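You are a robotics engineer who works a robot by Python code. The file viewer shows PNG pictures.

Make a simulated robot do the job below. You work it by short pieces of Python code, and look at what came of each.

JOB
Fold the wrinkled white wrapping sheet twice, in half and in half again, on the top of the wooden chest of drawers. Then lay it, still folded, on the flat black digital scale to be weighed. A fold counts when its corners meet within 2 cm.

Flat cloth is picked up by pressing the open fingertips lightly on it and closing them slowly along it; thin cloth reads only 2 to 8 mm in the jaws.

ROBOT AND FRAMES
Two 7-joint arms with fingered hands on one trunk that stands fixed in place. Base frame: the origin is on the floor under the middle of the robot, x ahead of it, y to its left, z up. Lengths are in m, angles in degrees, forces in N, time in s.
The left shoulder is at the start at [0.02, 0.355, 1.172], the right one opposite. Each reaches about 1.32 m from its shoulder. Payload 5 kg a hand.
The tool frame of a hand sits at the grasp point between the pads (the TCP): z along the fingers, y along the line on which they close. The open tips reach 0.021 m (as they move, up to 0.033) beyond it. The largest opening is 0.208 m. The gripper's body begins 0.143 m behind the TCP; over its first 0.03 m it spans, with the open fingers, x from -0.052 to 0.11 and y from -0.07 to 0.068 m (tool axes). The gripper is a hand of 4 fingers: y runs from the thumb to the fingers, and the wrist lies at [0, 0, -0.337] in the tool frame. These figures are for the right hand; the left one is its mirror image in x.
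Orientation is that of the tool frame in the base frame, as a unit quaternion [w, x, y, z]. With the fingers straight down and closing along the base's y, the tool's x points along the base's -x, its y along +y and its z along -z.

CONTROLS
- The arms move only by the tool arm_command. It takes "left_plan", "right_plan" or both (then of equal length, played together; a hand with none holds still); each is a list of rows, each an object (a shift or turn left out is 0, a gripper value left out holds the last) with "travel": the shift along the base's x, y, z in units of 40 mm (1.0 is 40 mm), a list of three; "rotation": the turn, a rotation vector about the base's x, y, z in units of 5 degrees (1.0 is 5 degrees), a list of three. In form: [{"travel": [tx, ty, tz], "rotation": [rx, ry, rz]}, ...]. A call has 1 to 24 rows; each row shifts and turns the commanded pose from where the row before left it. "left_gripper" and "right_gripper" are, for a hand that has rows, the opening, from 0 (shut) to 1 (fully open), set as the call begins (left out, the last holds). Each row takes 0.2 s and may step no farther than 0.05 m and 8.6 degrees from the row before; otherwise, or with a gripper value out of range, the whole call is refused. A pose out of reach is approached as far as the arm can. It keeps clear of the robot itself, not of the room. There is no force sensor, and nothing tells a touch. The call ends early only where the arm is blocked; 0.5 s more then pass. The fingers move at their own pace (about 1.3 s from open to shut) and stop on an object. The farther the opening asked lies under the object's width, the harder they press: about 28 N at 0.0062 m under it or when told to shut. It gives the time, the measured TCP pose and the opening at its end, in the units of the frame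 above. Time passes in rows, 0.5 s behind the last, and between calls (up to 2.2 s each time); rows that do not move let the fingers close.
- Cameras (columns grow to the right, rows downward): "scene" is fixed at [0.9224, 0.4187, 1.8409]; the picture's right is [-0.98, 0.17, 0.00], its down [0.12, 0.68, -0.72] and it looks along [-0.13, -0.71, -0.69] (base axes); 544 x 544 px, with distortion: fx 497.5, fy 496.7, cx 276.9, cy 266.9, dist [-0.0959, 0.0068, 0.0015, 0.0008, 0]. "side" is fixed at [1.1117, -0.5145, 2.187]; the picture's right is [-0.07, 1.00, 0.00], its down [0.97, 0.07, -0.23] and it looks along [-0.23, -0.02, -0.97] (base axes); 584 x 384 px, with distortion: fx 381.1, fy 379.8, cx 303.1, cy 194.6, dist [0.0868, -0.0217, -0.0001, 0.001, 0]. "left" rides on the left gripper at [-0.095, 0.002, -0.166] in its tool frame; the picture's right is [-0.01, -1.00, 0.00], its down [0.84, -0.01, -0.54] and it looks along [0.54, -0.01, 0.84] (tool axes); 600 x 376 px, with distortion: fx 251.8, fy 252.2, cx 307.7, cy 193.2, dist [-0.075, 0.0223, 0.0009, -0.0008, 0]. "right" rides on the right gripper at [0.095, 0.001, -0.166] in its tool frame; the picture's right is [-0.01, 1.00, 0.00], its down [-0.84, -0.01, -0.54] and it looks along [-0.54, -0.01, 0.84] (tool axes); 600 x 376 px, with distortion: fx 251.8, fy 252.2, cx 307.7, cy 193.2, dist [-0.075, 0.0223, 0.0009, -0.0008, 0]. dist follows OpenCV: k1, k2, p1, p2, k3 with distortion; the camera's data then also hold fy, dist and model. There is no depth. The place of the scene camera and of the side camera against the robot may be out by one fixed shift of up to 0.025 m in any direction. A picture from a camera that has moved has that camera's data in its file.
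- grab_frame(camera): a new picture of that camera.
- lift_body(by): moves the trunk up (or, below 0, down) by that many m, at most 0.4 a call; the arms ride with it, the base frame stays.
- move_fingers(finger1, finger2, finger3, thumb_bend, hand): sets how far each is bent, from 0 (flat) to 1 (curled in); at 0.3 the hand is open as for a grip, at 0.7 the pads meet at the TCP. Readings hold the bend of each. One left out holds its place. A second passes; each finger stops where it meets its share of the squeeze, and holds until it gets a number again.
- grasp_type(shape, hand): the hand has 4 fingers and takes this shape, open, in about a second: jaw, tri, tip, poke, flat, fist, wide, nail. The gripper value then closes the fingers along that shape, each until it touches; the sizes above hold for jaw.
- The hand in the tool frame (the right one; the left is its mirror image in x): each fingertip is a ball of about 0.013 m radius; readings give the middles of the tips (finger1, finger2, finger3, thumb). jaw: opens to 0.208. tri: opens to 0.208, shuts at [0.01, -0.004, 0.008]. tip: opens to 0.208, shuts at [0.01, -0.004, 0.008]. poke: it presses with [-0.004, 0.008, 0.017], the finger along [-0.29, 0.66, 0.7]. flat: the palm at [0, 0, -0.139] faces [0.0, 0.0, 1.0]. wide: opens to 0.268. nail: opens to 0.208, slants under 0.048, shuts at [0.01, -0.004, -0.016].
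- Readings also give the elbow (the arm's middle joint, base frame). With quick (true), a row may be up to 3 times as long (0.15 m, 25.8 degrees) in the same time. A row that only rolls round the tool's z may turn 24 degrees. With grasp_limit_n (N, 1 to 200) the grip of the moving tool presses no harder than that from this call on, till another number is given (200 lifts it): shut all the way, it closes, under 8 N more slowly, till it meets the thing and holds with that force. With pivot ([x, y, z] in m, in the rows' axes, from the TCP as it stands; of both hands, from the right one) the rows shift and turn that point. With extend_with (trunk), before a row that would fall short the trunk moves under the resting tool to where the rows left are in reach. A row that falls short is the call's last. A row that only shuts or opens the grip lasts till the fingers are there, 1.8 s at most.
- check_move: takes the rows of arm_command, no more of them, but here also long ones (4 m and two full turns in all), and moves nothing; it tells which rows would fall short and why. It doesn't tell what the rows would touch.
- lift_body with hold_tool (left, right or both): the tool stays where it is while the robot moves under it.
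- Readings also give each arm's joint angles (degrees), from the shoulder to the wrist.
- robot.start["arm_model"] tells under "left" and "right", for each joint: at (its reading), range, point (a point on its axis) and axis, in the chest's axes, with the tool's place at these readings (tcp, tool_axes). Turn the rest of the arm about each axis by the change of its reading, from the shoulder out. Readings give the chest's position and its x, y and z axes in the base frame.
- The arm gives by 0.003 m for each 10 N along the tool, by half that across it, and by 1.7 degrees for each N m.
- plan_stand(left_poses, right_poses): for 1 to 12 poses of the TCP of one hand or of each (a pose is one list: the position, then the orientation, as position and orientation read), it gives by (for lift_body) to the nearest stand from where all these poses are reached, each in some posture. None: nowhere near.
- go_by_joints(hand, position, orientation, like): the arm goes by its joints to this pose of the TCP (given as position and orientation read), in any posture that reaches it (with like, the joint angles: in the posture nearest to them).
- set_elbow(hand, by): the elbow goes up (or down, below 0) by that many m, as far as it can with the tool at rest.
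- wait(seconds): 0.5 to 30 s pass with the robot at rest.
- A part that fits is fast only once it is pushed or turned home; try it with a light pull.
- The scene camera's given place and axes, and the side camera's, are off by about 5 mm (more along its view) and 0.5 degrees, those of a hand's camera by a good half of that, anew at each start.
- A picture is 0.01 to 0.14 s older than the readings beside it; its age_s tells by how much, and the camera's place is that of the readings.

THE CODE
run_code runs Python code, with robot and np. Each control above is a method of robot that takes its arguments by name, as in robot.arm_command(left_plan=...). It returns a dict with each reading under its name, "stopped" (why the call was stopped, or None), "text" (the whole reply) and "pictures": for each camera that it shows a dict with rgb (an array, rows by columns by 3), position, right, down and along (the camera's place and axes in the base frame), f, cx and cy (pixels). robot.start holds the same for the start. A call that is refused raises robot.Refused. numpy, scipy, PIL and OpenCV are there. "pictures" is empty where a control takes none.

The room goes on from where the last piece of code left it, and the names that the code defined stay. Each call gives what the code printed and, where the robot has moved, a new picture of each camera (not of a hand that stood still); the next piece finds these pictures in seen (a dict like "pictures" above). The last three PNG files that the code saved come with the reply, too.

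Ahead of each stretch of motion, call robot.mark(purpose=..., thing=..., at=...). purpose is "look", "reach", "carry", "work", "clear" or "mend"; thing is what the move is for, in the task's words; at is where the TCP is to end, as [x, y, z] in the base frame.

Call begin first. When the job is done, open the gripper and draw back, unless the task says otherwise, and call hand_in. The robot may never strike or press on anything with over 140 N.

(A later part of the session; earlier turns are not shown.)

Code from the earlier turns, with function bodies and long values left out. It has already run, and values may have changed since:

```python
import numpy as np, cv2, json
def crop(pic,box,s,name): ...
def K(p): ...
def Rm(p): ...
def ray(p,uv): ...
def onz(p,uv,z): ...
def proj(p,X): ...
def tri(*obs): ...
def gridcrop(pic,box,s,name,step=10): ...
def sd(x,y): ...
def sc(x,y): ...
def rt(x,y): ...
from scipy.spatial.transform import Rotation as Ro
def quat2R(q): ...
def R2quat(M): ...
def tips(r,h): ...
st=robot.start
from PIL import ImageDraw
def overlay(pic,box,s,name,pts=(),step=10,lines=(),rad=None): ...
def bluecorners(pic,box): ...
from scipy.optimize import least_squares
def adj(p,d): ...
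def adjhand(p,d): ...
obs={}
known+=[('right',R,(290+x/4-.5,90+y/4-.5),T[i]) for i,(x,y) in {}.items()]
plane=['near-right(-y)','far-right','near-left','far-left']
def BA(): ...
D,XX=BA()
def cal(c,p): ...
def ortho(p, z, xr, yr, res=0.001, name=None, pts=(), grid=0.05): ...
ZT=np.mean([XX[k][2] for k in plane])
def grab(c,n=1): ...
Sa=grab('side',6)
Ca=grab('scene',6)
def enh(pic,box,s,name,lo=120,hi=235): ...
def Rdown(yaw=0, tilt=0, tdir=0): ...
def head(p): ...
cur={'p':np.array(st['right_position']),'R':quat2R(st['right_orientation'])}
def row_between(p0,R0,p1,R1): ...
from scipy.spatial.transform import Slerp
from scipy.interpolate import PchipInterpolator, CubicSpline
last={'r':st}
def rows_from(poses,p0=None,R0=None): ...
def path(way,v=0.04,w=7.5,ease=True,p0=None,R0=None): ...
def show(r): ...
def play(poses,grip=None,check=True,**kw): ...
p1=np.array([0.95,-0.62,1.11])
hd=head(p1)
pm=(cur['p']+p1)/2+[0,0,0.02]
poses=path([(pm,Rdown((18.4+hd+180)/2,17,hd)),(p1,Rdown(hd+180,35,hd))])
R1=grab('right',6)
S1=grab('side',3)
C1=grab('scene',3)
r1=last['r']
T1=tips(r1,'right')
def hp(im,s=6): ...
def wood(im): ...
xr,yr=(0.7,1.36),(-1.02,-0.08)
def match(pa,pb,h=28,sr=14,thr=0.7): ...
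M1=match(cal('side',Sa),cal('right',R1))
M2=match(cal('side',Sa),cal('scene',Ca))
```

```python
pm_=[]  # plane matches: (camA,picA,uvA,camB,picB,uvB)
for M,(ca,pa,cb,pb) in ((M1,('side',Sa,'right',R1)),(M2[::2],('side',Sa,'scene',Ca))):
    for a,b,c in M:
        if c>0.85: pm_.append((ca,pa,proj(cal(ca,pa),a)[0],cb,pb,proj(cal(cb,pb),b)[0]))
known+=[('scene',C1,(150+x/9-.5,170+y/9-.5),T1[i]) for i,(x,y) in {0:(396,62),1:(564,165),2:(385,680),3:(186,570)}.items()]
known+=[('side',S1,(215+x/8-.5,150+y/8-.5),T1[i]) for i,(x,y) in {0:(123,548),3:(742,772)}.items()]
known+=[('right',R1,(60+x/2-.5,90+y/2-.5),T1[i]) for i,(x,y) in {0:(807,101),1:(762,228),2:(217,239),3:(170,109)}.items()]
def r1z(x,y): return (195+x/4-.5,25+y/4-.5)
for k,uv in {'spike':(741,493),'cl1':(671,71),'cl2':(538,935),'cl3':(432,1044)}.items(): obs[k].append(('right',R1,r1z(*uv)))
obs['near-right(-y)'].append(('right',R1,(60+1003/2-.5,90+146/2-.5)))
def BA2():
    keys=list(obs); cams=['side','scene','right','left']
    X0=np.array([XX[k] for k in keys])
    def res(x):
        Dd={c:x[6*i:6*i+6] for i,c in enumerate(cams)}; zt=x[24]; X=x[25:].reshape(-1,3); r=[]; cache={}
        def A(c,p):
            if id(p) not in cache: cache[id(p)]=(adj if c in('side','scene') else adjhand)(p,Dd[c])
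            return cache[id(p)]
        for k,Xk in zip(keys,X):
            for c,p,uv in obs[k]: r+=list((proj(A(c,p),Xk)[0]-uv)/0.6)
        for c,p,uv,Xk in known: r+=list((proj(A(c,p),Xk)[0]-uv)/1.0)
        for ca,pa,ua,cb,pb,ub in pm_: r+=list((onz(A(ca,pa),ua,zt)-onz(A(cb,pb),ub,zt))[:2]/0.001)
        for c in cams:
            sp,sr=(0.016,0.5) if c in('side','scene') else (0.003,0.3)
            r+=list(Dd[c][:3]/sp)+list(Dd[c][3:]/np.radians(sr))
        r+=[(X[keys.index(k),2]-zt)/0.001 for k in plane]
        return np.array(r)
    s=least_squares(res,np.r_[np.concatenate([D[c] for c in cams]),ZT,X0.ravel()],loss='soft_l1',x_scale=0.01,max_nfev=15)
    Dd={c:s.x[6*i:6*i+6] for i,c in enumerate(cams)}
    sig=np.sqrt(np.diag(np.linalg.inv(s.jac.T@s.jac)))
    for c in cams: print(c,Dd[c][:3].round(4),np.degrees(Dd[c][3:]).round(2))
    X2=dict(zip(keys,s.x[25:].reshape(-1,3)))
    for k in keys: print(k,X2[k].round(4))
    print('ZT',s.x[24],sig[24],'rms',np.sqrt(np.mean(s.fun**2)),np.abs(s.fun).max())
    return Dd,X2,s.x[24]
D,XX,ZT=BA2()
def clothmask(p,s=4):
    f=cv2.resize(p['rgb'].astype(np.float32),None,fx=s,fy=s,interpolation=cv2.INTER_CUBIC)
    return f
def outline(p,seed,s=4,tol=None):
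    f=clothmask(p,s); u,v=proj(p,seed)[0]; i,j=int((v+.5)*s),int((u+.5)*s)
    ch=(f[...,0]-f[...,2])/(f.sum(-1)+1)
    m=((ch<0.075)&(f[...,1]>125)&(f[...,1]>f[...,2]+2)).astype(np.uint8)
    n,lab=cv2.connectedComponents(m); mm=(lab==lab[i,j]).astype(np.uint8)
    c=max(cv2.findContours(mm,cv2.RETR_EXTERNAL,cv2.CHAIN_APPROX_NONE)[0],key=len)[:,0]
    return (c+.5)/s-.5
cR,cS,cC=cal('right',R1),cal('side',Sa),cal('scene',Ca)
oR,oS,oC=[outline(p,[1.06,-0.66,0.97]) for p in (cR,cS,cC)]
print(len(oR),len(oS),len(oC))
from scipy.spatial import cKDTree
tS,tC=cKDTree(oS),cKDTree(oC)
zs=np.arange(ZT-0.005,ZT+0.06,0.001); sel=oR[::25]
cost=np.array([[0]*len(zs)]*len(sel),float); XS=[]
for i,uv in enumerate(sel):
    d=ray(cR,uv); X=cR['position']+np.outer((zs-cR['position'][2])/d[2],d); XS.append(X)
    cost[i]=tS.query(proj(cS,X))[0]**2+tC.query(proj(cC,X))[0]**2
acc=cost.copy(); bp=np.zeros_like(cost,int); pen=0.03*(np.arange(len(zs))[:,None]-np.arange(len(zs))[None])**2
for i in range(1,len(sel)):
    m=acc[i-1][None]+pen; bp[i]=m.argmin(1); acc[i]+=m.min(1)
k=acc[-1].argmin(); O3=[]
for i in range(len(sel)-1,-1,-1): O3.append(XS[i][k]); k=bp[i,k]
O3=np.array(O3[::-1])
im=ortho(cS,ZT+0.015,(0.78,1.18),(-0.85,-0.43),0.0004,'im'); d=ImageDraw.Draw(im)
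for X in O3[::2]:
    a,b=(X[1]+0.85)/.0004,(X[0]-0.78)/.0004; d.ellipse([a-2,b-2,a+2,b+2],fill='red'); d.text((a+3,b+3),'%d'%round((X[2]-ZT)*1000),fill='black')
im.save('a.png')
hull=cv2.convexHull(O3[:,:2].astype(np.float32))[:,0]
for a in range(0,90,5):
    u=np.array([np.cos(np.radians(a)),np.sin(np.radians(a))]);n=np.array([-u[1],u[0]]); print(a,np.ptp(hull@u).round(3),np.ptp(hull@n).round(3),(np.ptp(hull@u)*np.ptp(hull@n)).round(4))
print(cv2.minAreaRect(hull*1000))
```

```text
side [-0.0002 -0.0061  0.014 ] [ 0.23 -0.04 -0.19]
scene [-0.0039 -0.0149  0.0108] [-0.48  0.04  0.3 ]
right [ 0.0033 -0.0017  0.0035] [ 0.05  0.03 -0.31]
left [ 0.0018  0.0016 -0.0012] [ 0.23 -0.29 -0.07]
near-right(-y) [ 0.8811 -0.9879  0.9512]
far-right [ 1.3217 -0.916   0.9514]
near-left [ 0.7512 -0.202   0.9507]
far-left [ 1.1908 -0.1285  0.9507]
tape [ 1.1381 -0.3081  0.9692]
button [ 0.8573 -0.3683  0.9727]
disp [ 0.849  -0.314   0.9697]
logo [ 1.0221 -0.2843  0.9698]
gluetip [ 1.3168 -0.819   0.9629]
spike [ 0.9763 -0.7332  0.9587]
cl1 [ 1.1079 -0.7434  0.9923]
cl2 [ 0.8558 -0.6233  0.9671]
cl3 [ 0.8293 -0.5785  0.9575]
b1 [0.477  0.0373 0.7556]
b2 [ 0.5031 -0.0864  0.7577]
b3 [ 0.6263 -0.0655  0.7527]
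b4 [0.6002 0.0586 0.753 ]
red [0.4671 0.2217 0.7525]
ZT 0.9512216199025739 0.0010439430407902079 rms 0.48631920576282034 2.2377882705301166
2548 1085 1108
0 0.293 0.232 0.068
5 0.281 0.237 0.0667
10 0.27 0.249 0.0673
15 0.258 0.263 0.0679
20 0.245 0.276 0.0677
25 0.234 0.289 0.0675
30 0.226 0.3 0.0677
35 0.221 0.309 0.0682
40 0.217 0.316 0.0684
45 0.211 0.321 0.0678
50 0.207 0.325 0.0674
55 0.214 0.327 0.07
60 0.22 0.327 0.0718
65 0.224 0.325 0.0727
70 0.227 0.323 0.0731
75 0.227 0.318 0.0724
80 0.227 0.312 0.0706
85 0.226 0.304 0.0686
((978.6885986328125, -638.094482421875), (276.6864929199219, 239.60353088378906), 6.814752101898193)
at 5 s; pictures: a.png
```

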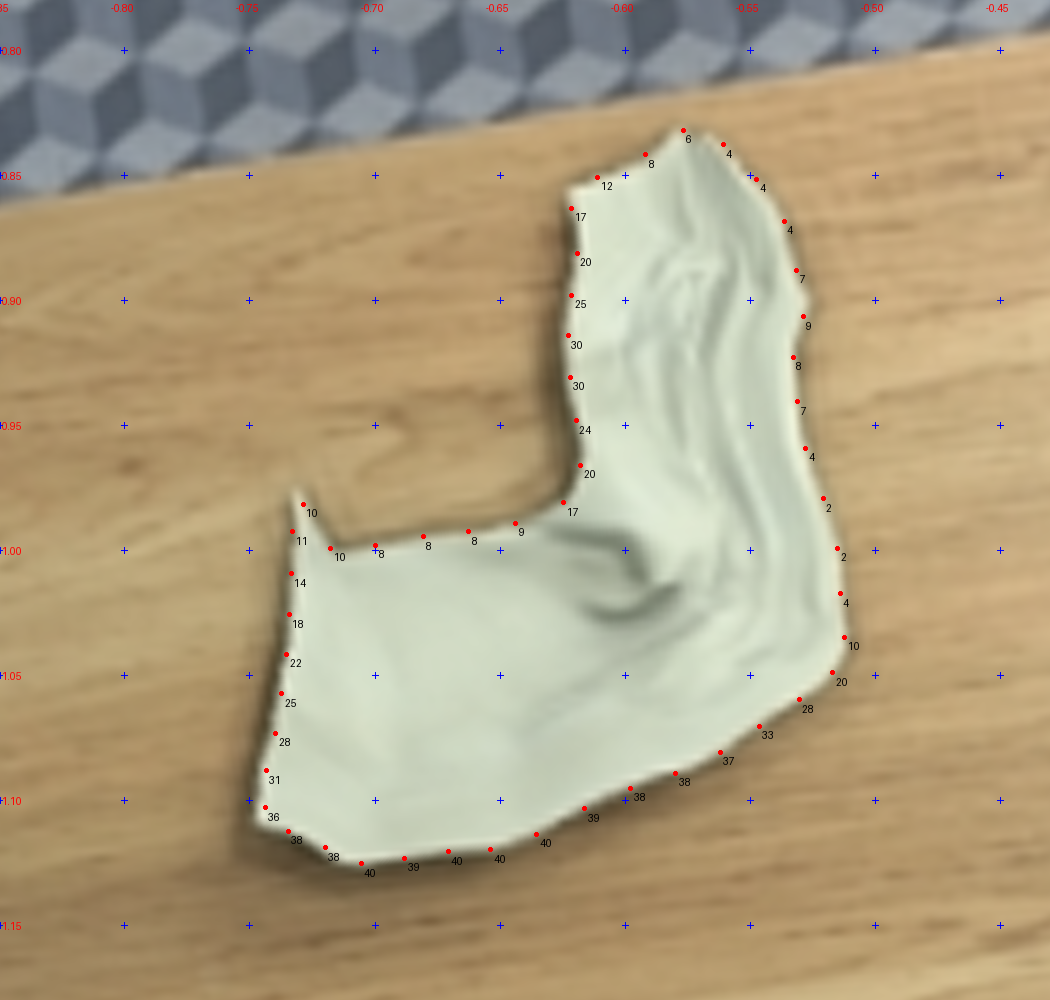

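```python
xr2,yr2=(0.80,1.16),(-0.78,-0.48)
hs=np.arange(-0.004,0.05,0.002); sc_=[]
poly=np.stack([(O3[:,1]-yr2[0])/.001,(O3[:,0]-xr2[0])/.001],1).astype(np.int32)
for h in hs:
    ims=[ortho(p,ZT+h,xr2,yr2) for p in (cR,cS,cC)]
    msk=np.zeros(ims[0].shape[:2],np.uint8); cv2.fillPoly(msk,[poly],1)
    G=[];W=cv2.erode(msk,np.ones((9,9))).astype(np.float32)
    for im in ims: W=W*cv2.erode((~wood(im)).astype(np.uint8),np.ones((11,11)))
    for im in ims:
        g=np.log(im[...,1].astype(np.float32)+1); bl=lambda a,s:cv2.GaussianBlur(a*W,(0,0),s)/(cv2.GaussianBlur(W,(0,0),s)+1e-6)
        G.append((bl(g,2)-bl(g,8))*W)
    bx=lambda a:cv2.GaussianBlur(a,(0,0),10)
    ncc=lambda a,b:bx(a*b)/np.sqrt(bx(a*a)*bx(b*b)+1e-12)
    sc_.append((ncc(G[0],G[1])+ncc(G[0],G[2])+ncc(G[1],G[2]))/3)
sc_=np.array(sc_); H=hs[sc_.argmax(0)]; Q=sc_.max(0)
im=ortho(cS,ZT+0.015,(0.78,1.18),(-0.85,-0.43),0.0004,'im'); d=ImageDraw.Draw(im)
for i in range(0,H.shape[0],12):
    for j in range(0,H.shape[1],12):
        if msk[i,j] and Q[i,j]>0.55:
            a,b=(yr2[0]+j*.001+0.85)/.0004,(xr2[0]+i*.001-0.78)/.0004; d.text((a-4,b-4),'%d'%round(H[i,j]*1000),fill='black' if Q[i,j]>.75 else 'red')
im.save('a.png')
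```

```text
at 5 s; pictures: a.png
```

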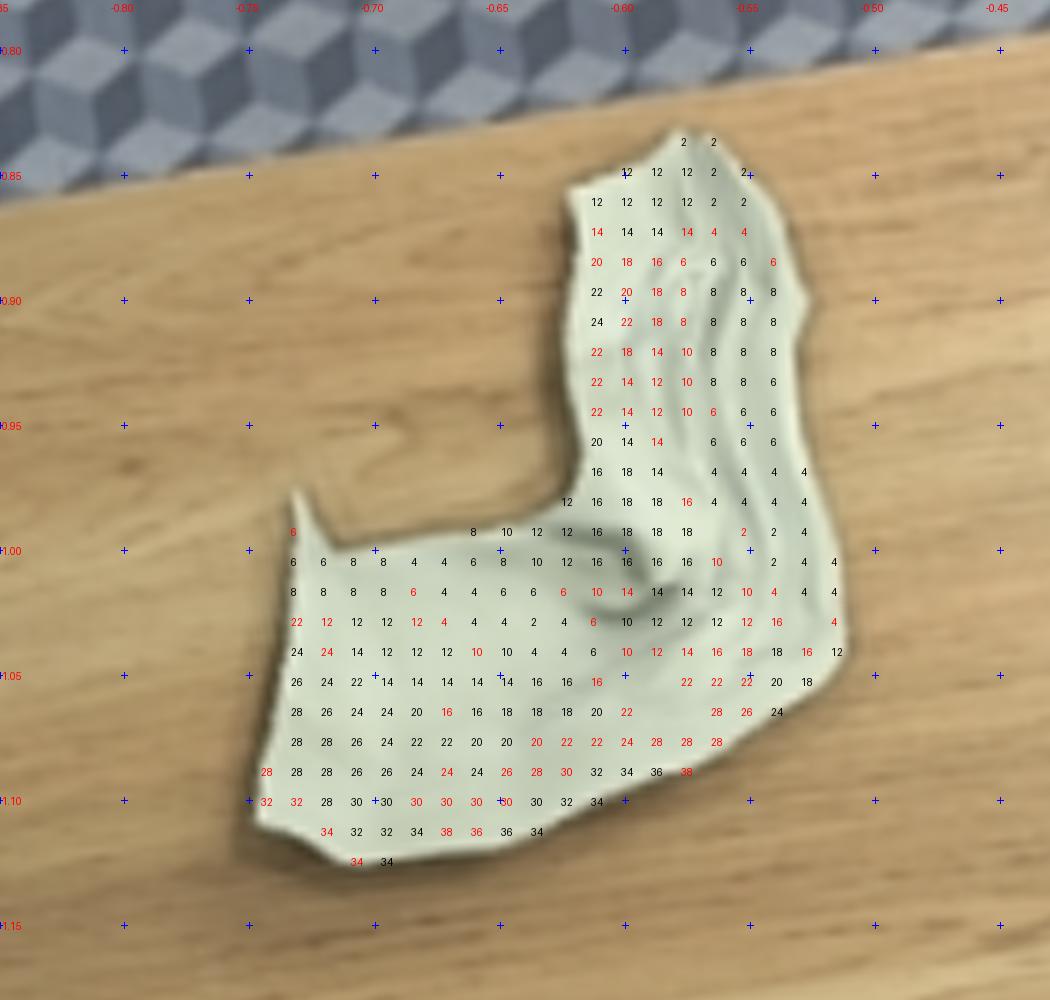

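```python
A0=6.8
def tcp_for(tipmid,M,zt=0.018,xt=-0.029): return np.array(tipmid)-M@np.array([xt,0,zt])
Rg=Rdown(A0+180,42,A0)
G1=np.array([1.088,-0.625])
pa=tcp_for([G1[0],G1[1],ZT+0.013+0.048],Rg); pb=tcp_for([G1[0],G1[1],ZT+0.013],Rg,0.008)
print(pa,pb)
poses=path([(pa,Rg)],v=0.035)
print(robot.check_move(right_plan=rows_from(poses+[(pb,Rg)]))['text'])
robot.mark(purpose='reach',thing='wrinkled white wrapping sheet',at=pb.tolist())
r=play(poses,grip=0.29); print(r['right_fingertips'])
```

```text
[ 1.09743997 -0.62387435  1.04500301] [ 1.10408421 -0.62308207  0.98957157]
every row is in reach
right fingertips at the last pose, as now bent (base frame): [[1.144, -0.737, 1.003], [1.102, -0.741, 0.963], [1.075, -0.51, 0.963], [1.118, -0.504, 1.003]]
t 6.6 stopped None p [1.0967, -0.6249, 1.0447] err mm [-0.7 -1.  -0.3] rot err [-0.1  0.1 -0.2] gap 0.0949
  joints [-66.7, 139.4, 54.9, 52.7, -63.6, 44.0, -91.4] elbow [0.4025, -0.6658, 1.314] bend [0.54, 0.54, 0.54, 0.49]
  tips [[1.1309, -0.6758, 1.0573], [1.0871, -0.6811, 1.0186], [1.0756, -0.5732, 1.0187], [1.1162, -0.5551, 1.0587]]
[[0.0293, 0.0545, 0.0094], [-0.0294, 0.0547, 0.0088], [-0.0285, -0.0538, 0.0093], [0.0298, -0.0671, 0.0078]]
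at 7 s; pictures: scene, right, side
```

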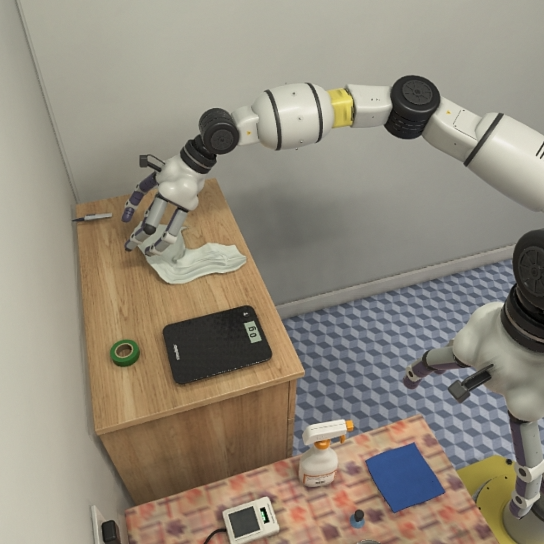

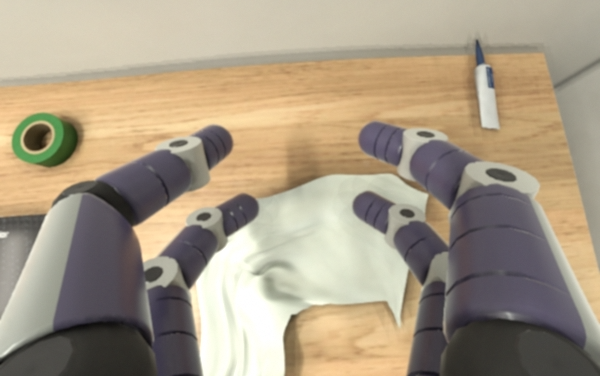

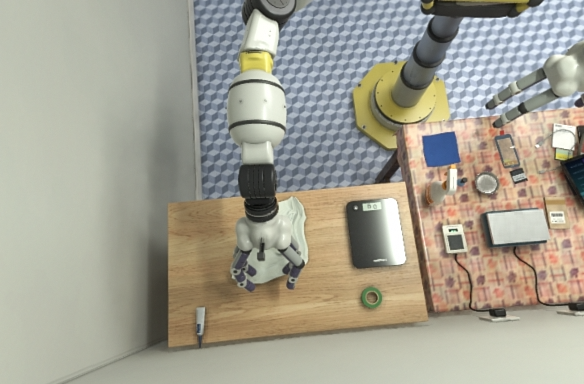

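```python
R2=grab('right',2)
pc=tcp_for([G1[0],G1[1],ZT+0.013+0.014],Rg,0.009)
r=play(path([(pc,Rg)],v=0.015)); print(r['right_fingertips'])
R3=grab('right',3); C3=grab('scene',3); S3=grab('side',3)
overlay(cal('right',R3),(150,90,480,376),3,'a.png',O3[::2],20)
overlay(cal('scene',C3),(100,180,260,300),6,'b.png',O3[::2],20)
```

```text
t 8.4 stopped None p [1.1046, -0.6234, 1.0047] err mm [ 1.2 -0.2  0.4] rot err [-0.2 -0.  -0.2] gap 0.0597
  joints [-66.4, 141.4, 46.6, 52.5, -55.6, 38.4, -93.9] elbow [0.4159, -0.6545, 1.3103] bend [0.59, 0.59, 0.59, 0.58]
  tips [[1.1359, -0.6631, 1.0185], [1.0934, -0.6684, 0.9789], [1.0834, -0.5825, 0.9794], [1.126, -0.5779, 1.0178]]
[[0.0289, 0.0431, 0.0076], [-0.0295, 0.0433, 0.0084], [-0.029, -0.0431, 0.0077], [0.0285, -0.0427, 0.0079]]
at 9 s; pictures: scene, right, side, a.png, b.png
```

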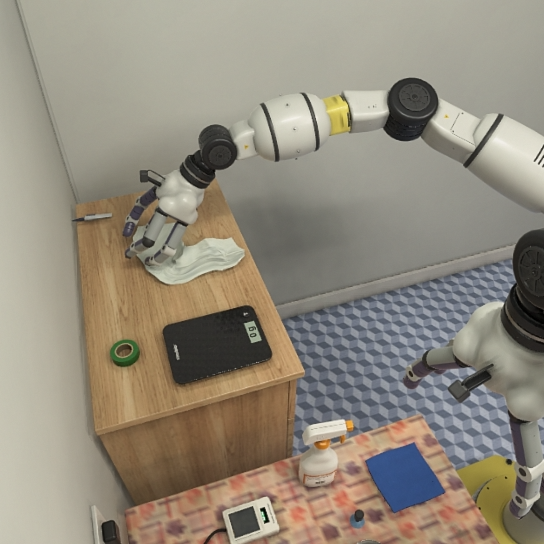

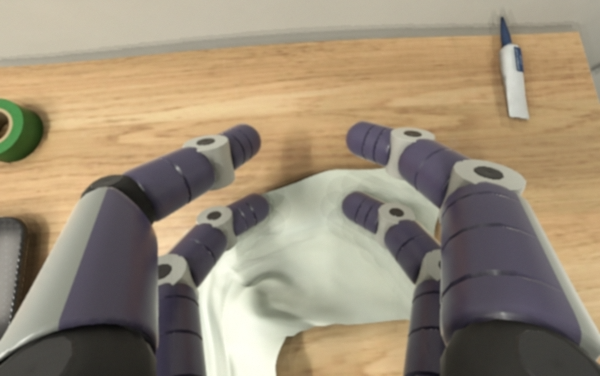

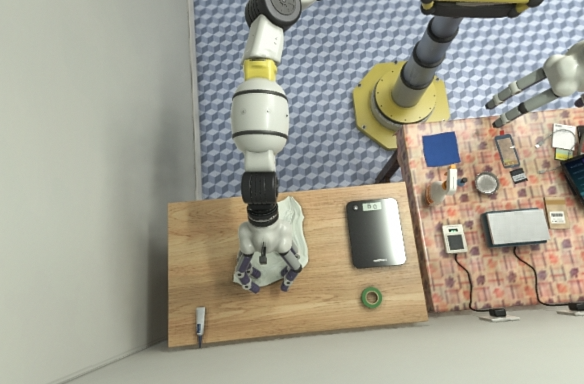

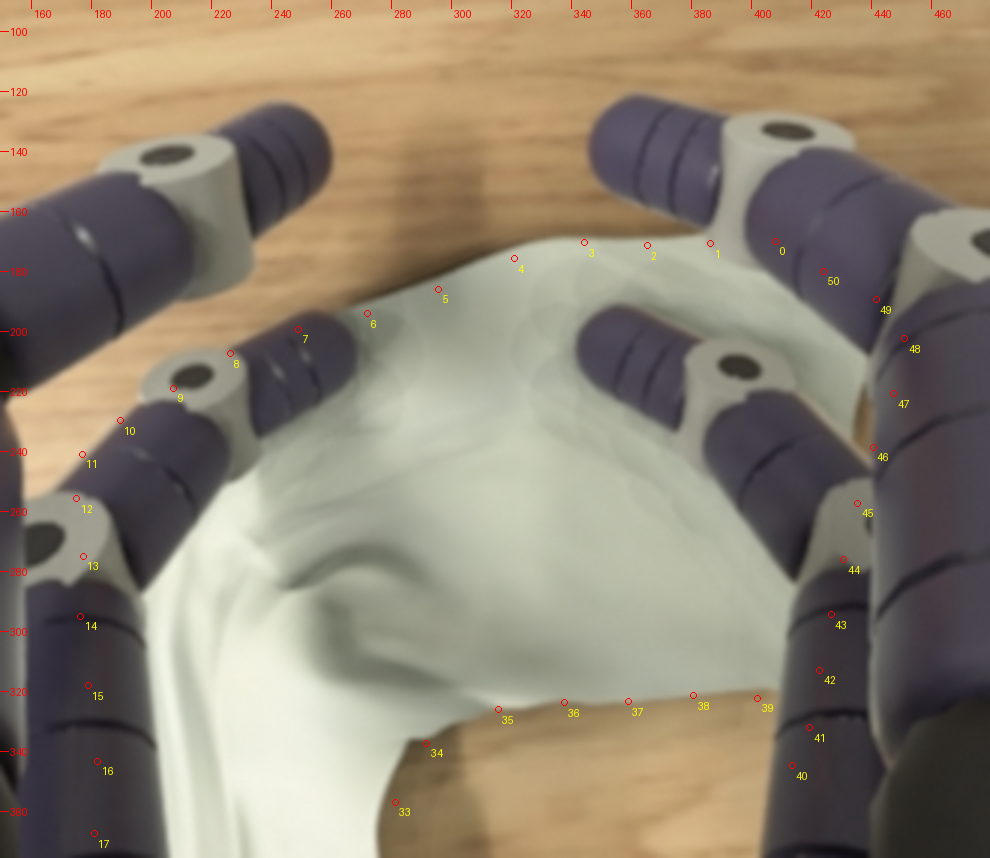

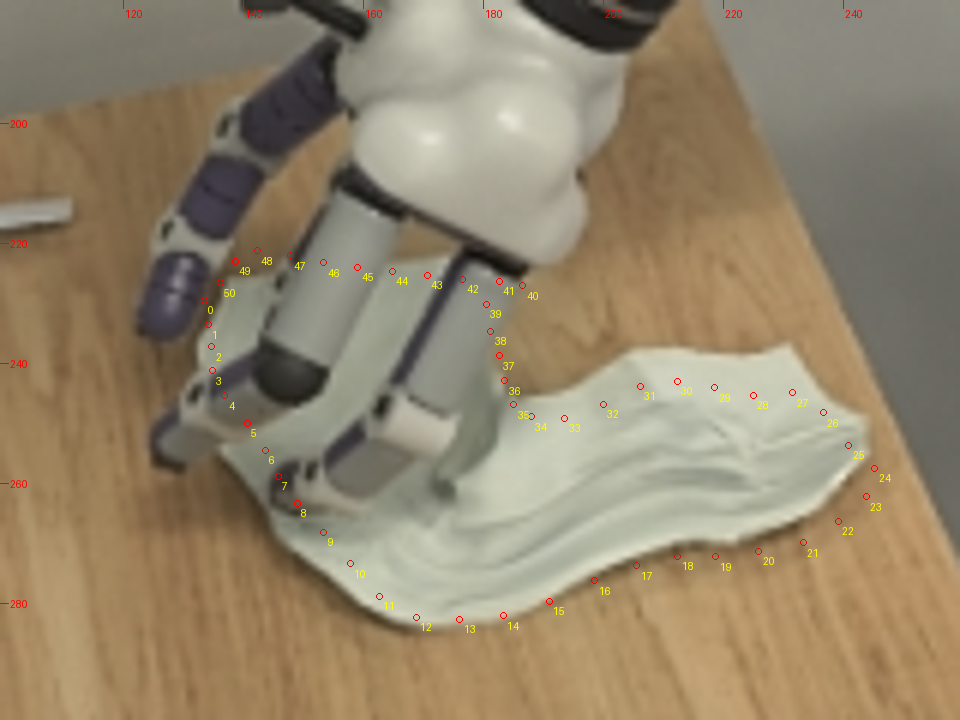

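```python
pd=cur['p']+[0,0,-0.0145]
r=play(path([(pd,Rg)],v=0.008))
R4=grab('right',2); C4=grab('scene',2)
overlay(cal('scene',C4),(100,180,260,300),6,'a.png',O3[::2],20)
r=play([(pd,Rg)]*8,grip=0.0,grasp_limit_n=7)
R5=grab('right',2); C5=grab('scene',2)
overlay(cal('right',R5),(150,90,480,376),3,'b.png',(),20)
overlay(cal('scene',C5),(100,180,260,300),6,'c.png',O3[::2],20)
```

```text
t 9.6 stopped None p [1.1035, -0.6229, 0.9929] err mm [0.1 0.3 3.1] rot err [-0.1 -0.1 -0.2] gap 0.0602
  joints [-66.8, 141.5, 45.4, 53.0, -54.6, 36.8, -94.1] elbow [0.412, -0.6514, 1.3123] bend [0.59, 0.59, 0.59, 0.58]
  tips [[1.1348, -0.6626, 1.0067], [1.0923, -0.6678, 0.9669], [1.0826, -0.5831, 0.9667], [1.1258, -0.5766, 1.0063]]
t 14.0 stopped None p [1.1034, -0.6244, 0.9902] err mm [-0.  -1.2  0.4] rot err [ 0.  -0.1 -0.2] gap 0.0
  joints [-66.9, 141.5, 45.5, 52.9, -54.6, 37.0, -94.2] elbow [0.412, -0.6514, 1.3123] bend [0.7, 0.73, 0.67, 0.7]
  tips [[1.1331, -0.632, 1.0014], [1.0862, -0.6269, 0.9675], [1.0834, -0.6043, 0.9661], [1.1321, -0.6118, 1.0019]]
at 14 s; pictures: scene, right, side, a.png, b.png, c.png
```

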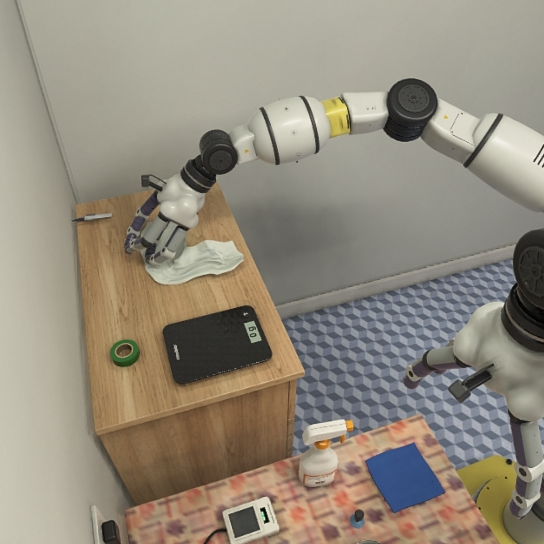

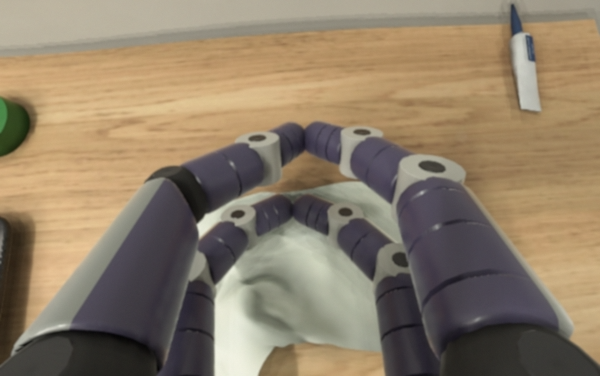

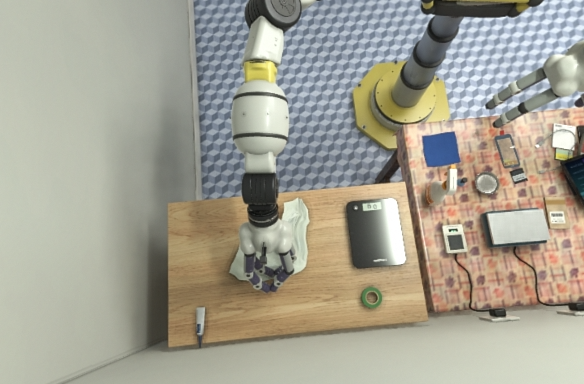

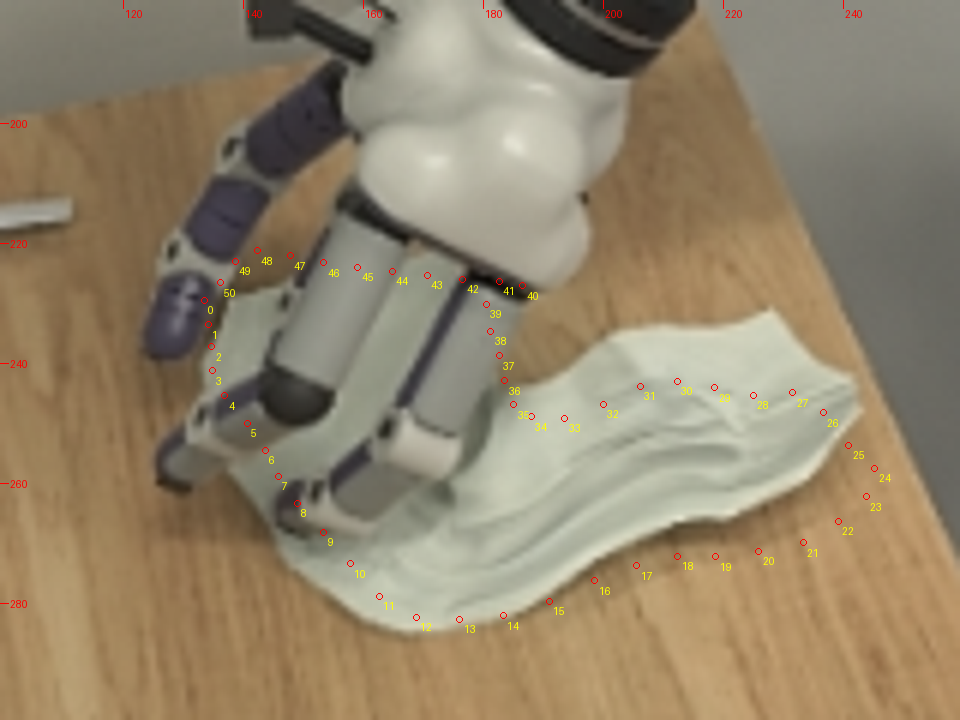

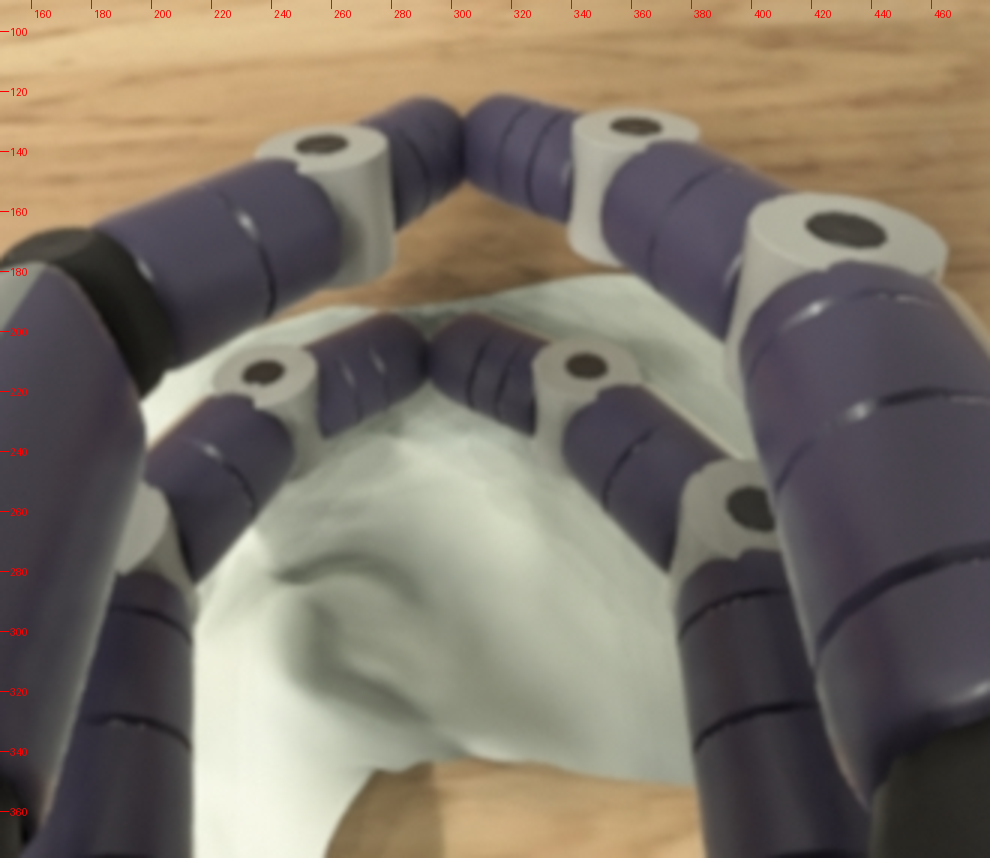

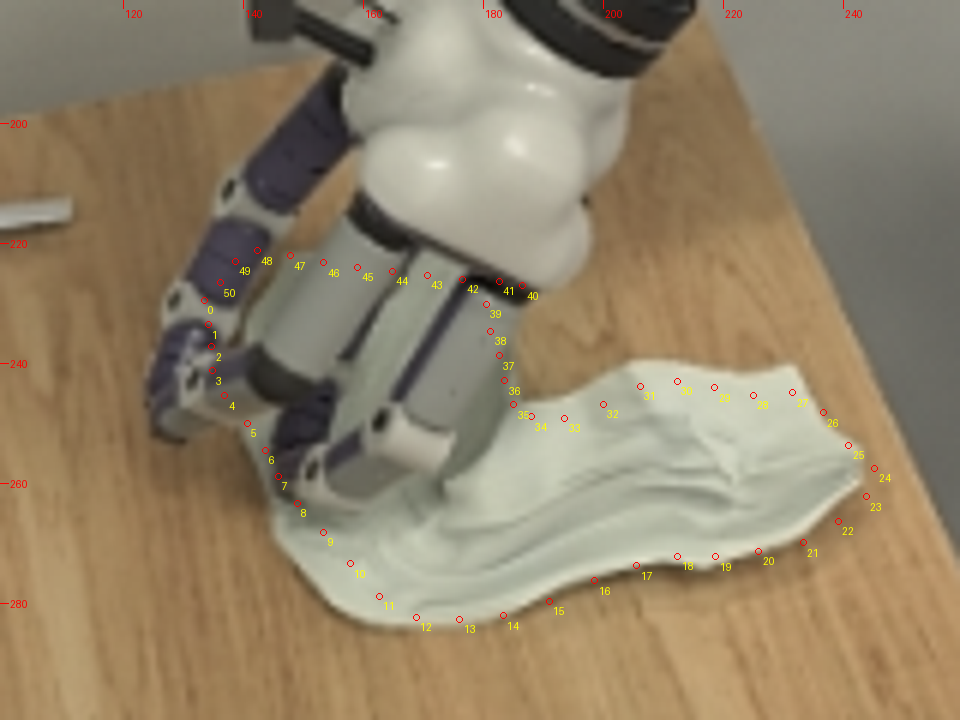

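```python
def Rscoop(A,tilt,rho):
    ax=np.array([np.cos(np.radians(A)),np.sin(np.radians(A)),0])
    return Ro.from_rotvec(ax*np.radians(rho)).as_matrix()@Rdown(A+180,tilt,A)
Rh=Rscoop(-3,42,15)
ph=tcp_for([1.04,-0.72,ZT+0.11],Rh,0.008)
robot.mark(purpose='mend',thing='wrinkled white wrapping sheet',at=ph.tolist())
poses=path([(cur['p']+[-0.005,0,0.05],Rg),(ph,Rh)],v=0.03)
r=play(poses[:2],grasp_limit_n=200)
r=play(poses[2:],grip=0.36)
```

```text
t 14.9 stopped None p [1.1002, -0.6231, 1.0337] err mm [ 0.8  0.1 -1.2] rot err [-0.2  0.1 -0.1] gap 0.0
  joints [-64.0, 141.8, 45.1, 52.6, -54.1, 40.0, -94.3] elbow [0.4072, -0.6512, 1.3292] bend [0.7, 0.74, 0.68, 0.7]
  tips [[1.1296, -0.6293, 1.0463], [1.0815, -0.6248, 1.0118], [1.0785, -0.6055, 1.0097], [1.1276, -0.6113, 1.0473]]
t 16.6 stopped None p [1.0556, -0.727, 1.0866] err mm [-0.2  0.4  0.9] rot err [0.1 0.1 0.3] gap 0.074
  joints [-62.2, 133.9, 48.7, 47.8, -44.6, 47.3, -94.3] elbow [0.3629, -0.7023, 1.3247] bend [0.56, 0.55, 0.56, 0.56]
  tips [[1.0807, -0.78, 1.0859], [1.0373, -0.7671, 1.049], [1.0429, -0.6714, 1.0742], [1.0849, -0.6831, 1.1123]]
at 17 s; pictures: scene, right, side
```

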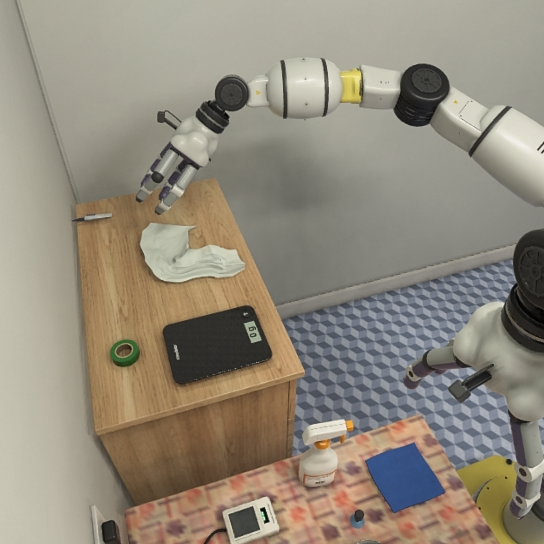

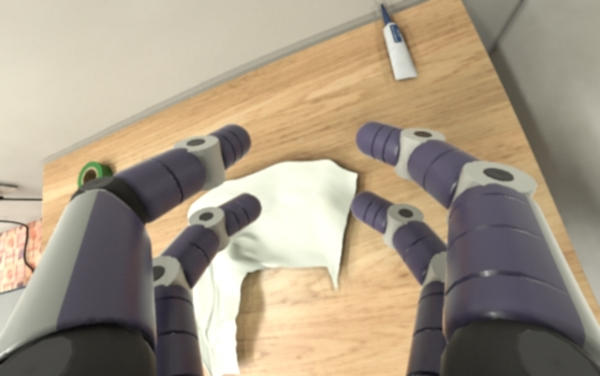

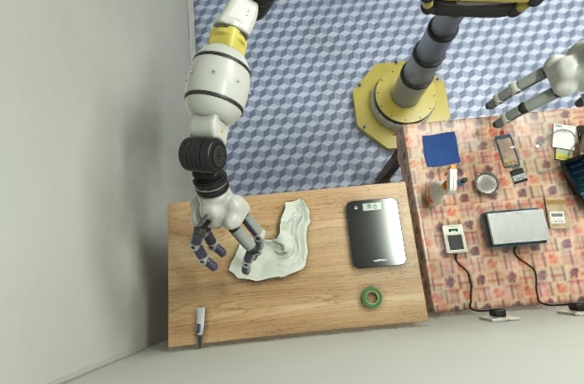

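```python
R6=grab('right',3); C6=grab('scene',3); S6=grab('side',3)
overlay(cal('right',R6),(170,130,400,376),4,'a.png',(),20)
overlay(cal('scene',C6),(120,200,260,300),7,'b.png',O3[::2],20)
overlay(cal('side',S6),(215,185,325,295),8,'c.png',O3[::2],20)
```

```text
at 17 s; pictures: a.png, b.png, c.png
```

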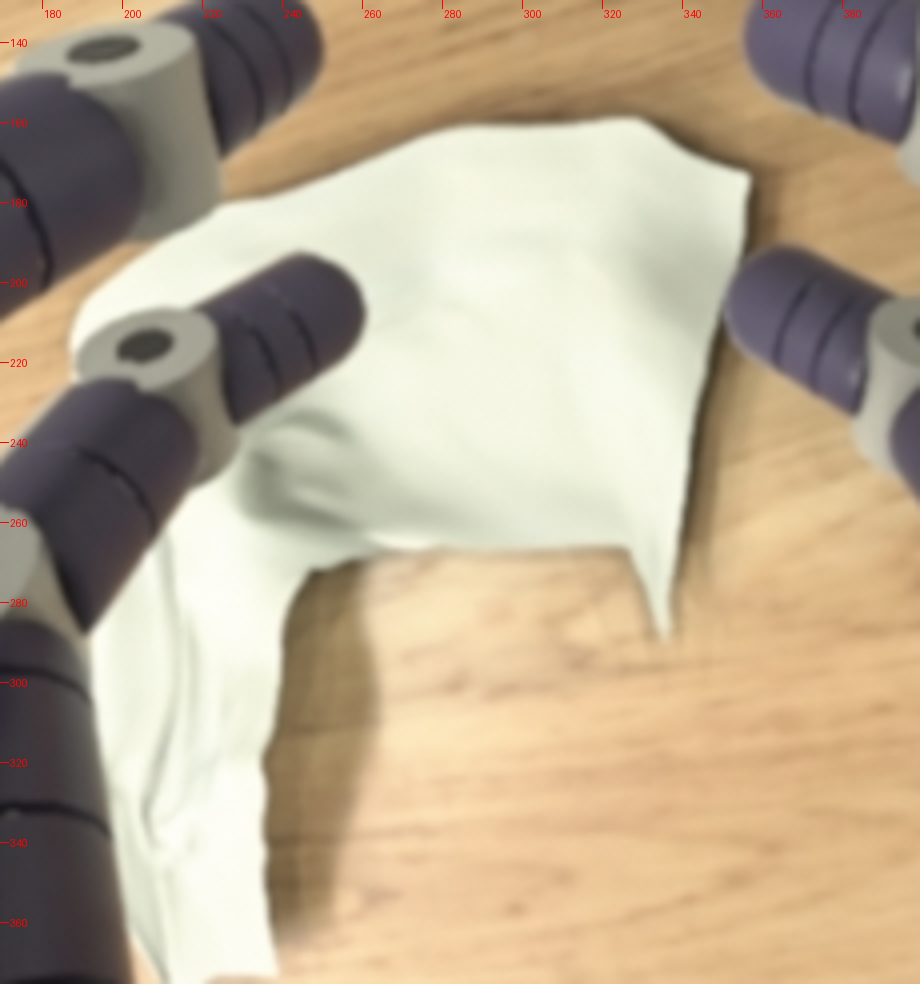

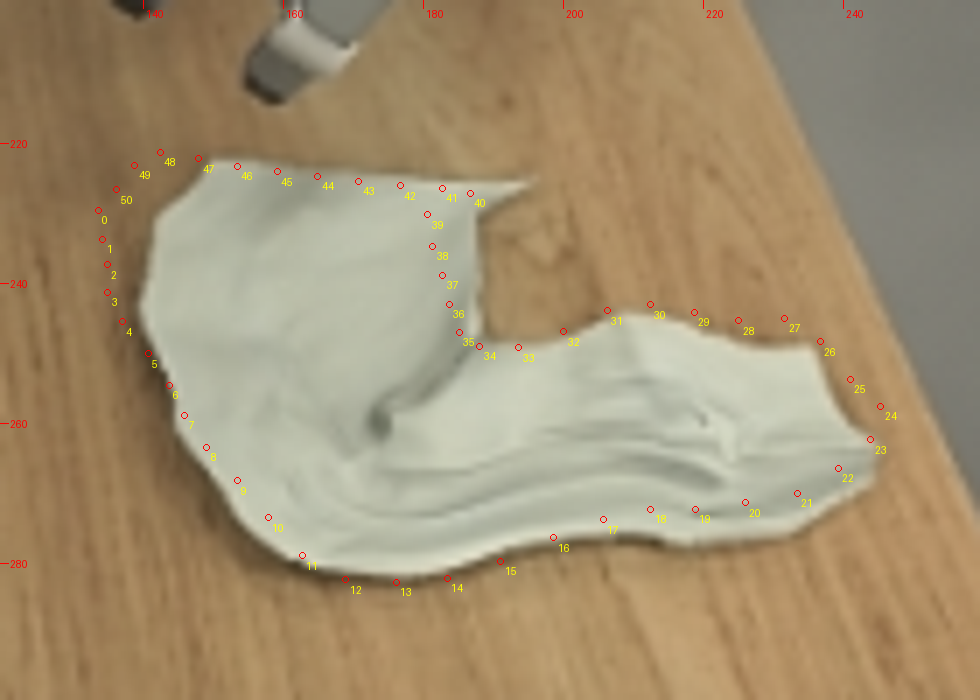

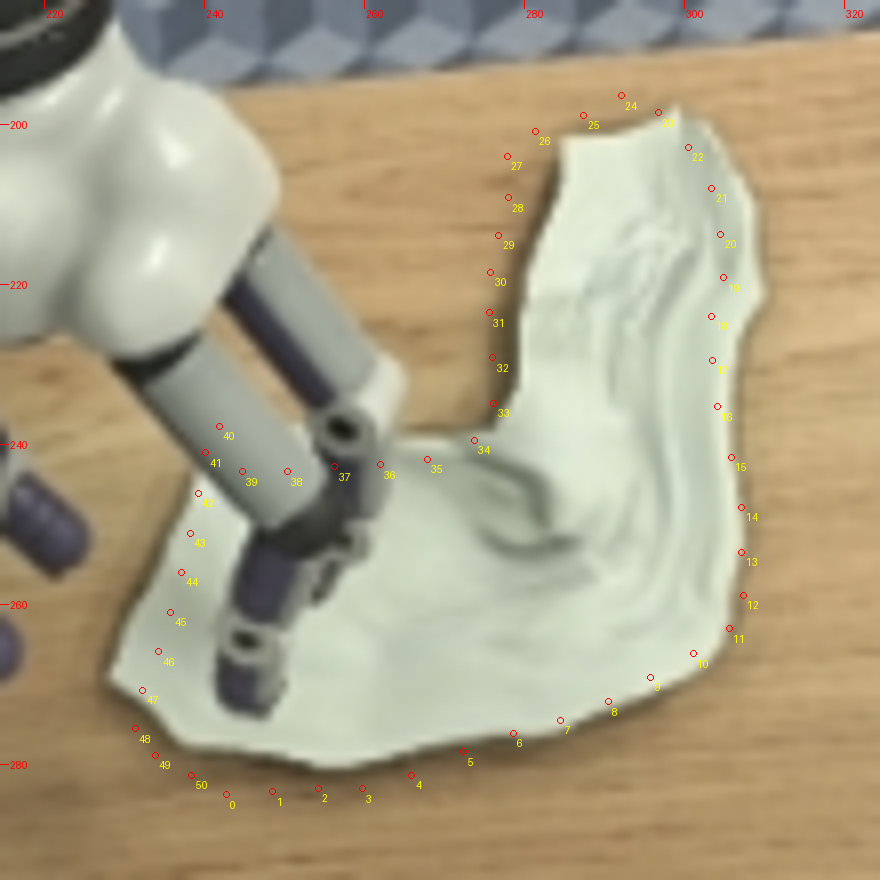

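```python
def zp(box,s,x,y): return (box[0]+x/s-.5,box[1]+y/s-.5)
cR6,cC6,cS6=cal('right',R6),cal('scene',C6),cal('side',S6)
bR,bC,bS=(170,130),(120,200),(215,185)
print('cl1',tri((cR6,zp(bR,4,751,174)),(cC6,zp(bC,7,209,156)),(cS6,zp(bS,8,108,680))))
print('spike',tri((cR6,zp(bR,4,668,644)),(cC6,zp(bC,7,541,181))))
print('cl2',tri((cS6,zp(bS,8,560,136)),(cC6,zp(bC,7,815,345))))
print('cl3',tri((cS6,zp(bS,8,678,104)),(cC6,zp(bC,7,878,446))))
print('notch',tri((cR6,zp(bR,4,627,549)),(cC6,zp(bC,7,477,215))))
def recon(ref,others,seed,zmax=0.06,step=12,seeds=None):
    o=outline(ref,seed); ts=[cKDTree(outline(p,seed)) for p in others]
    zs=np.arange(ZT-0.002,ZT+zmax,0.001); sel=o[::step]; cost=[];XS=[]
    for uv in sel:
        d=ray(ref,uv); X=ref['position']+np.outer((zs-ref['position'][2])/d[2],d); XS.append(X)
        cost.append(sum(np.minimum(t.query(proj(p,X))[0],2.5)**2*(1 if p['f']>300 else 0.3) for t,p in zip(ts,others)))
    cost=np.array(cost); acc=cost.copy(); bp=np.zeros_like(cost,int); pen=0.03*(np.arange(len(zs))[:,None]-np.arange(len(zs))[None])**2
    for i in range(1,len(sel)):
        m=acc[i-1][None]+pen; bp[i]=m.argmin(1); acc[i]+=m.min(1)
    k=acc[-1].argmin(); O=[]
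    for i in range(len(sel)-1,-1,-1): O.append(XS[i][k]); k=bp[i,k]
    return np.array(O[::-1])
def showO(p,O,name,xr=(0.78,1.18),yr=(-0.85,-0.43),res=0.0004,z=0.015):
    im=ortho(p,ZT+z,xr,yr,res,'im'); d=ImageDraw.Draw(im)
    for X in O:
        a,b=(X[1]-yr[0])/res,(X[0]-xr[0])/res; d.ellipse([a-2,b-2,a+2,b+2],fill='red'); d.text((a+3,b+3),'%d'%round((X[2]-ZT)*1000),fill='black')
    im.save(name)
O6=recon(cC6,[cS6,cR6],[1.06,-0.56,0.97]); showO(cS6,O6[::2],'a.png')
```

```text
cl1 (array([ 1.08593703, -0.7608123 ,  0.96981704]), [array([-0.6,  0.2]), array([0.2, 0. ]), array([-0.3,  0.3])])
spike (array([ 0.9528268 , -0.7251963 ,  0.96625882]), [array([0. , 0.4]), array([-0.1,  0. ])])
cl2 (array([ 0.85394374, -0.60008506,  0.97121976]), [array([-0., -0.]), array([-0.,  0.])])
cl3 (array([ 0.83524785, -0.5527147 ,  0.95932081]), [array([-0. ,  0.2]), array([ 0.2, -0.1])])
notch (array([ 0.97954517, -0.71410599,  0.96118361]), [array([-0. ,  0.1]), array([-0.,  0.])])
at 17 s; pictures: a.png
```

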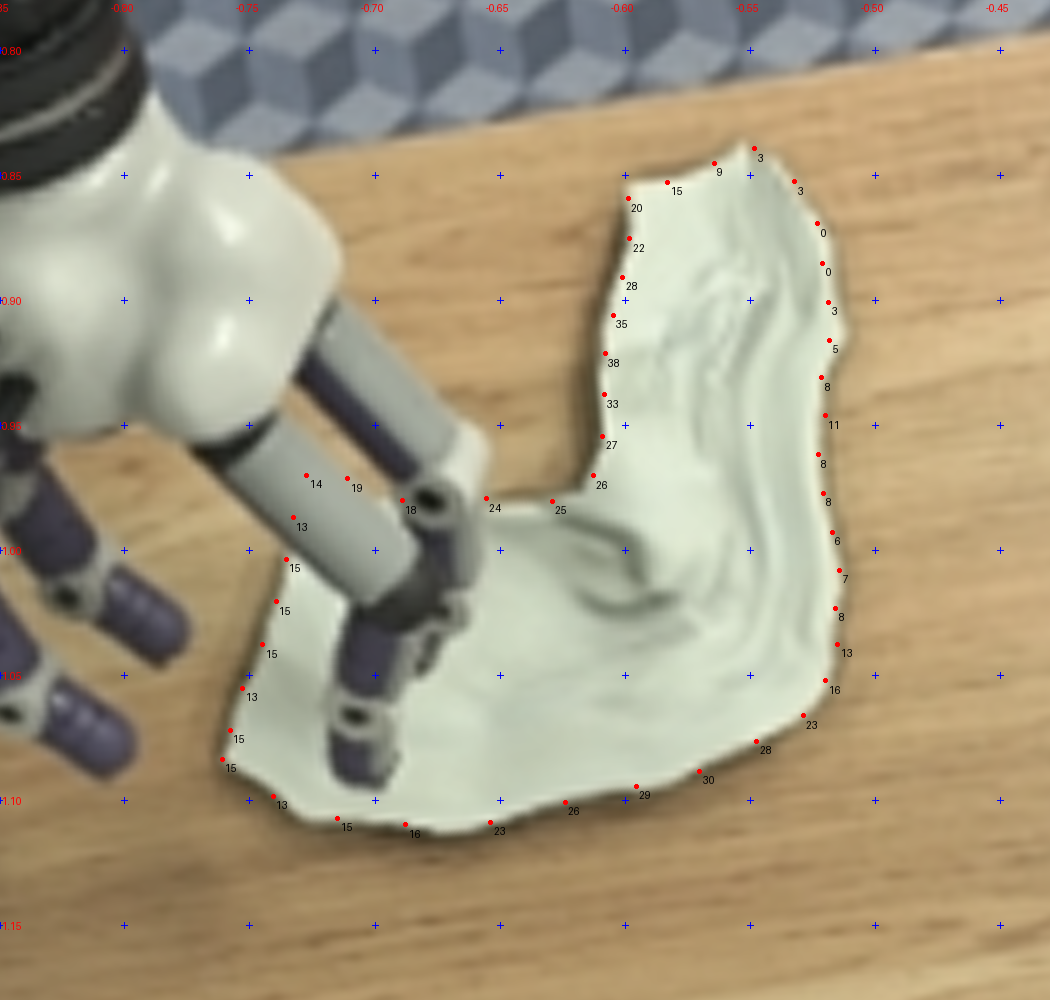

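```python
A1=-2.3
def Rrad(tilt,A=A1): return Rdown(A+90,tilt,A)
F0=np.array([0.967,-0.564])
Rp=Rrad(11)
def tcp_tip(tip,M,local): return np.array(tip)-M@np.array(local)
loc=[0,0.015,0.008]     # middle of the near pair of fingertips, hand nearly shut
p_press=tcp_tip([F0[0]-0.012,F0[1],ZT+0.0155],Rp,loc)
way=[(np.array([0.99,-0.62,1.06]),Rdown(A1+125,24,A1)),(p_press+[0,0,0.05],Rp)]
poses=path(way,v=0.035)
poses+=path([(p_press,Rp)],v=0.02,p0=poses[-1][0],R0=Rp)
print(len(poses),p_press,robot.check_move(right_plan=rows_from(poses))['text'])
robot.mark(purpose='reach',thing='wrinkled white wrapping sheet',at=p_press.tolist())
r=play(poses,grip=0.02)
```

```text
17 [ 0.9681873  -0.56452966  0.97743677] every row is in reach
right fingertips at the last pose, as now bent (base frame): [[0.92, -0.592, 0.959], [0.922, -0.534, 0.959], [1.02, -0.538, 0.978], [1.018, -0.596, 0.978]]
t 20.4 stopped None p [0.9678, -0.5653, 0.9768] err mm [-0.4 -0.8 -0.6] rot err [-0.   0.2  0. ] gap 0.0039
  joints [-66.9, 146.6, 54.1, 50.3, -63.2, 75.3, 12.4] elbow [0.4373, -0.6077, 1.3247] bend [0.69, 0.69, 0.69, 0.69]
  tips [[0.9533, -0.5935, 0.9659], [0.9563, -0.5358, 0.9653], [0.9847, -0.537, 0.972], [0.9831, -0.5956, 0.9715]]
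at 21 s; pictures: scene, right, side
```

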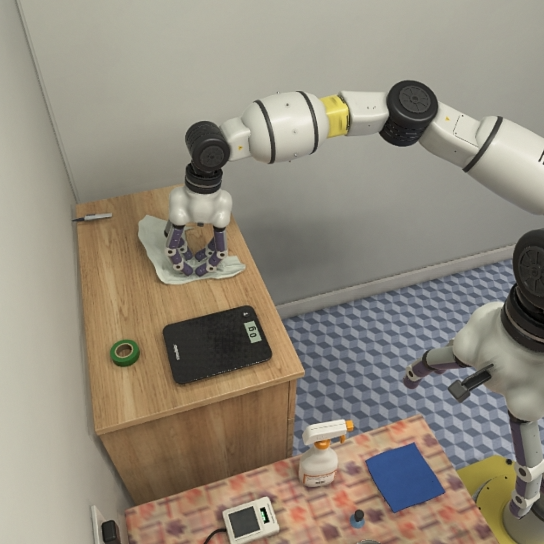

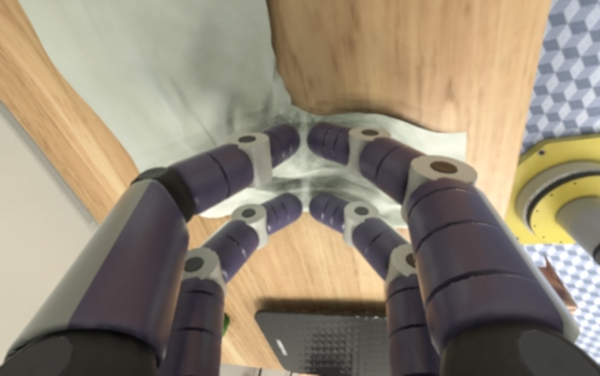

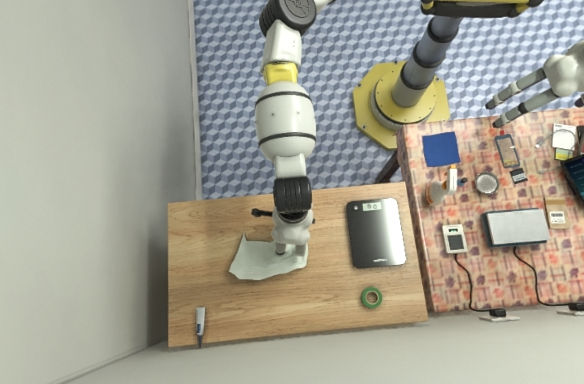

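```python
p0=cur['p']+[0,0,-0.0015]; p1=p0+[-0.085,0.004,0]
robot.mark(purpose='work',thing='wrinkled white wrapping sheet',at=p1.tolist())
poses=[(p0,Rp)]+path([(p1,Rp)],v=0.014,p0=p0,R0=Rp)
r=play(poses)
```

```text
t 22.8 stopped None p [0.883, -0.56, 0.9759] err mm [-0.2  0.5 -0. ] rot err [-0.  0.  0.] gap 0.0039
  joints [-57.7, 137.2, 49.0, 72.6, -66.7, 71.1, 22.5] elbow [0.3651, -0.6814, 1.3605] bend [0.69, 0.69, 0.69, 0.69]
  tips [[0.8699, -0.5884, 0.9657], [0.8711, -0.5301, 0.9656], [0.8999, -0.5317, 0.9711], [0.8983, -0.5903, 0.9707]]
at 23 s; pictures: scene, right, side
```

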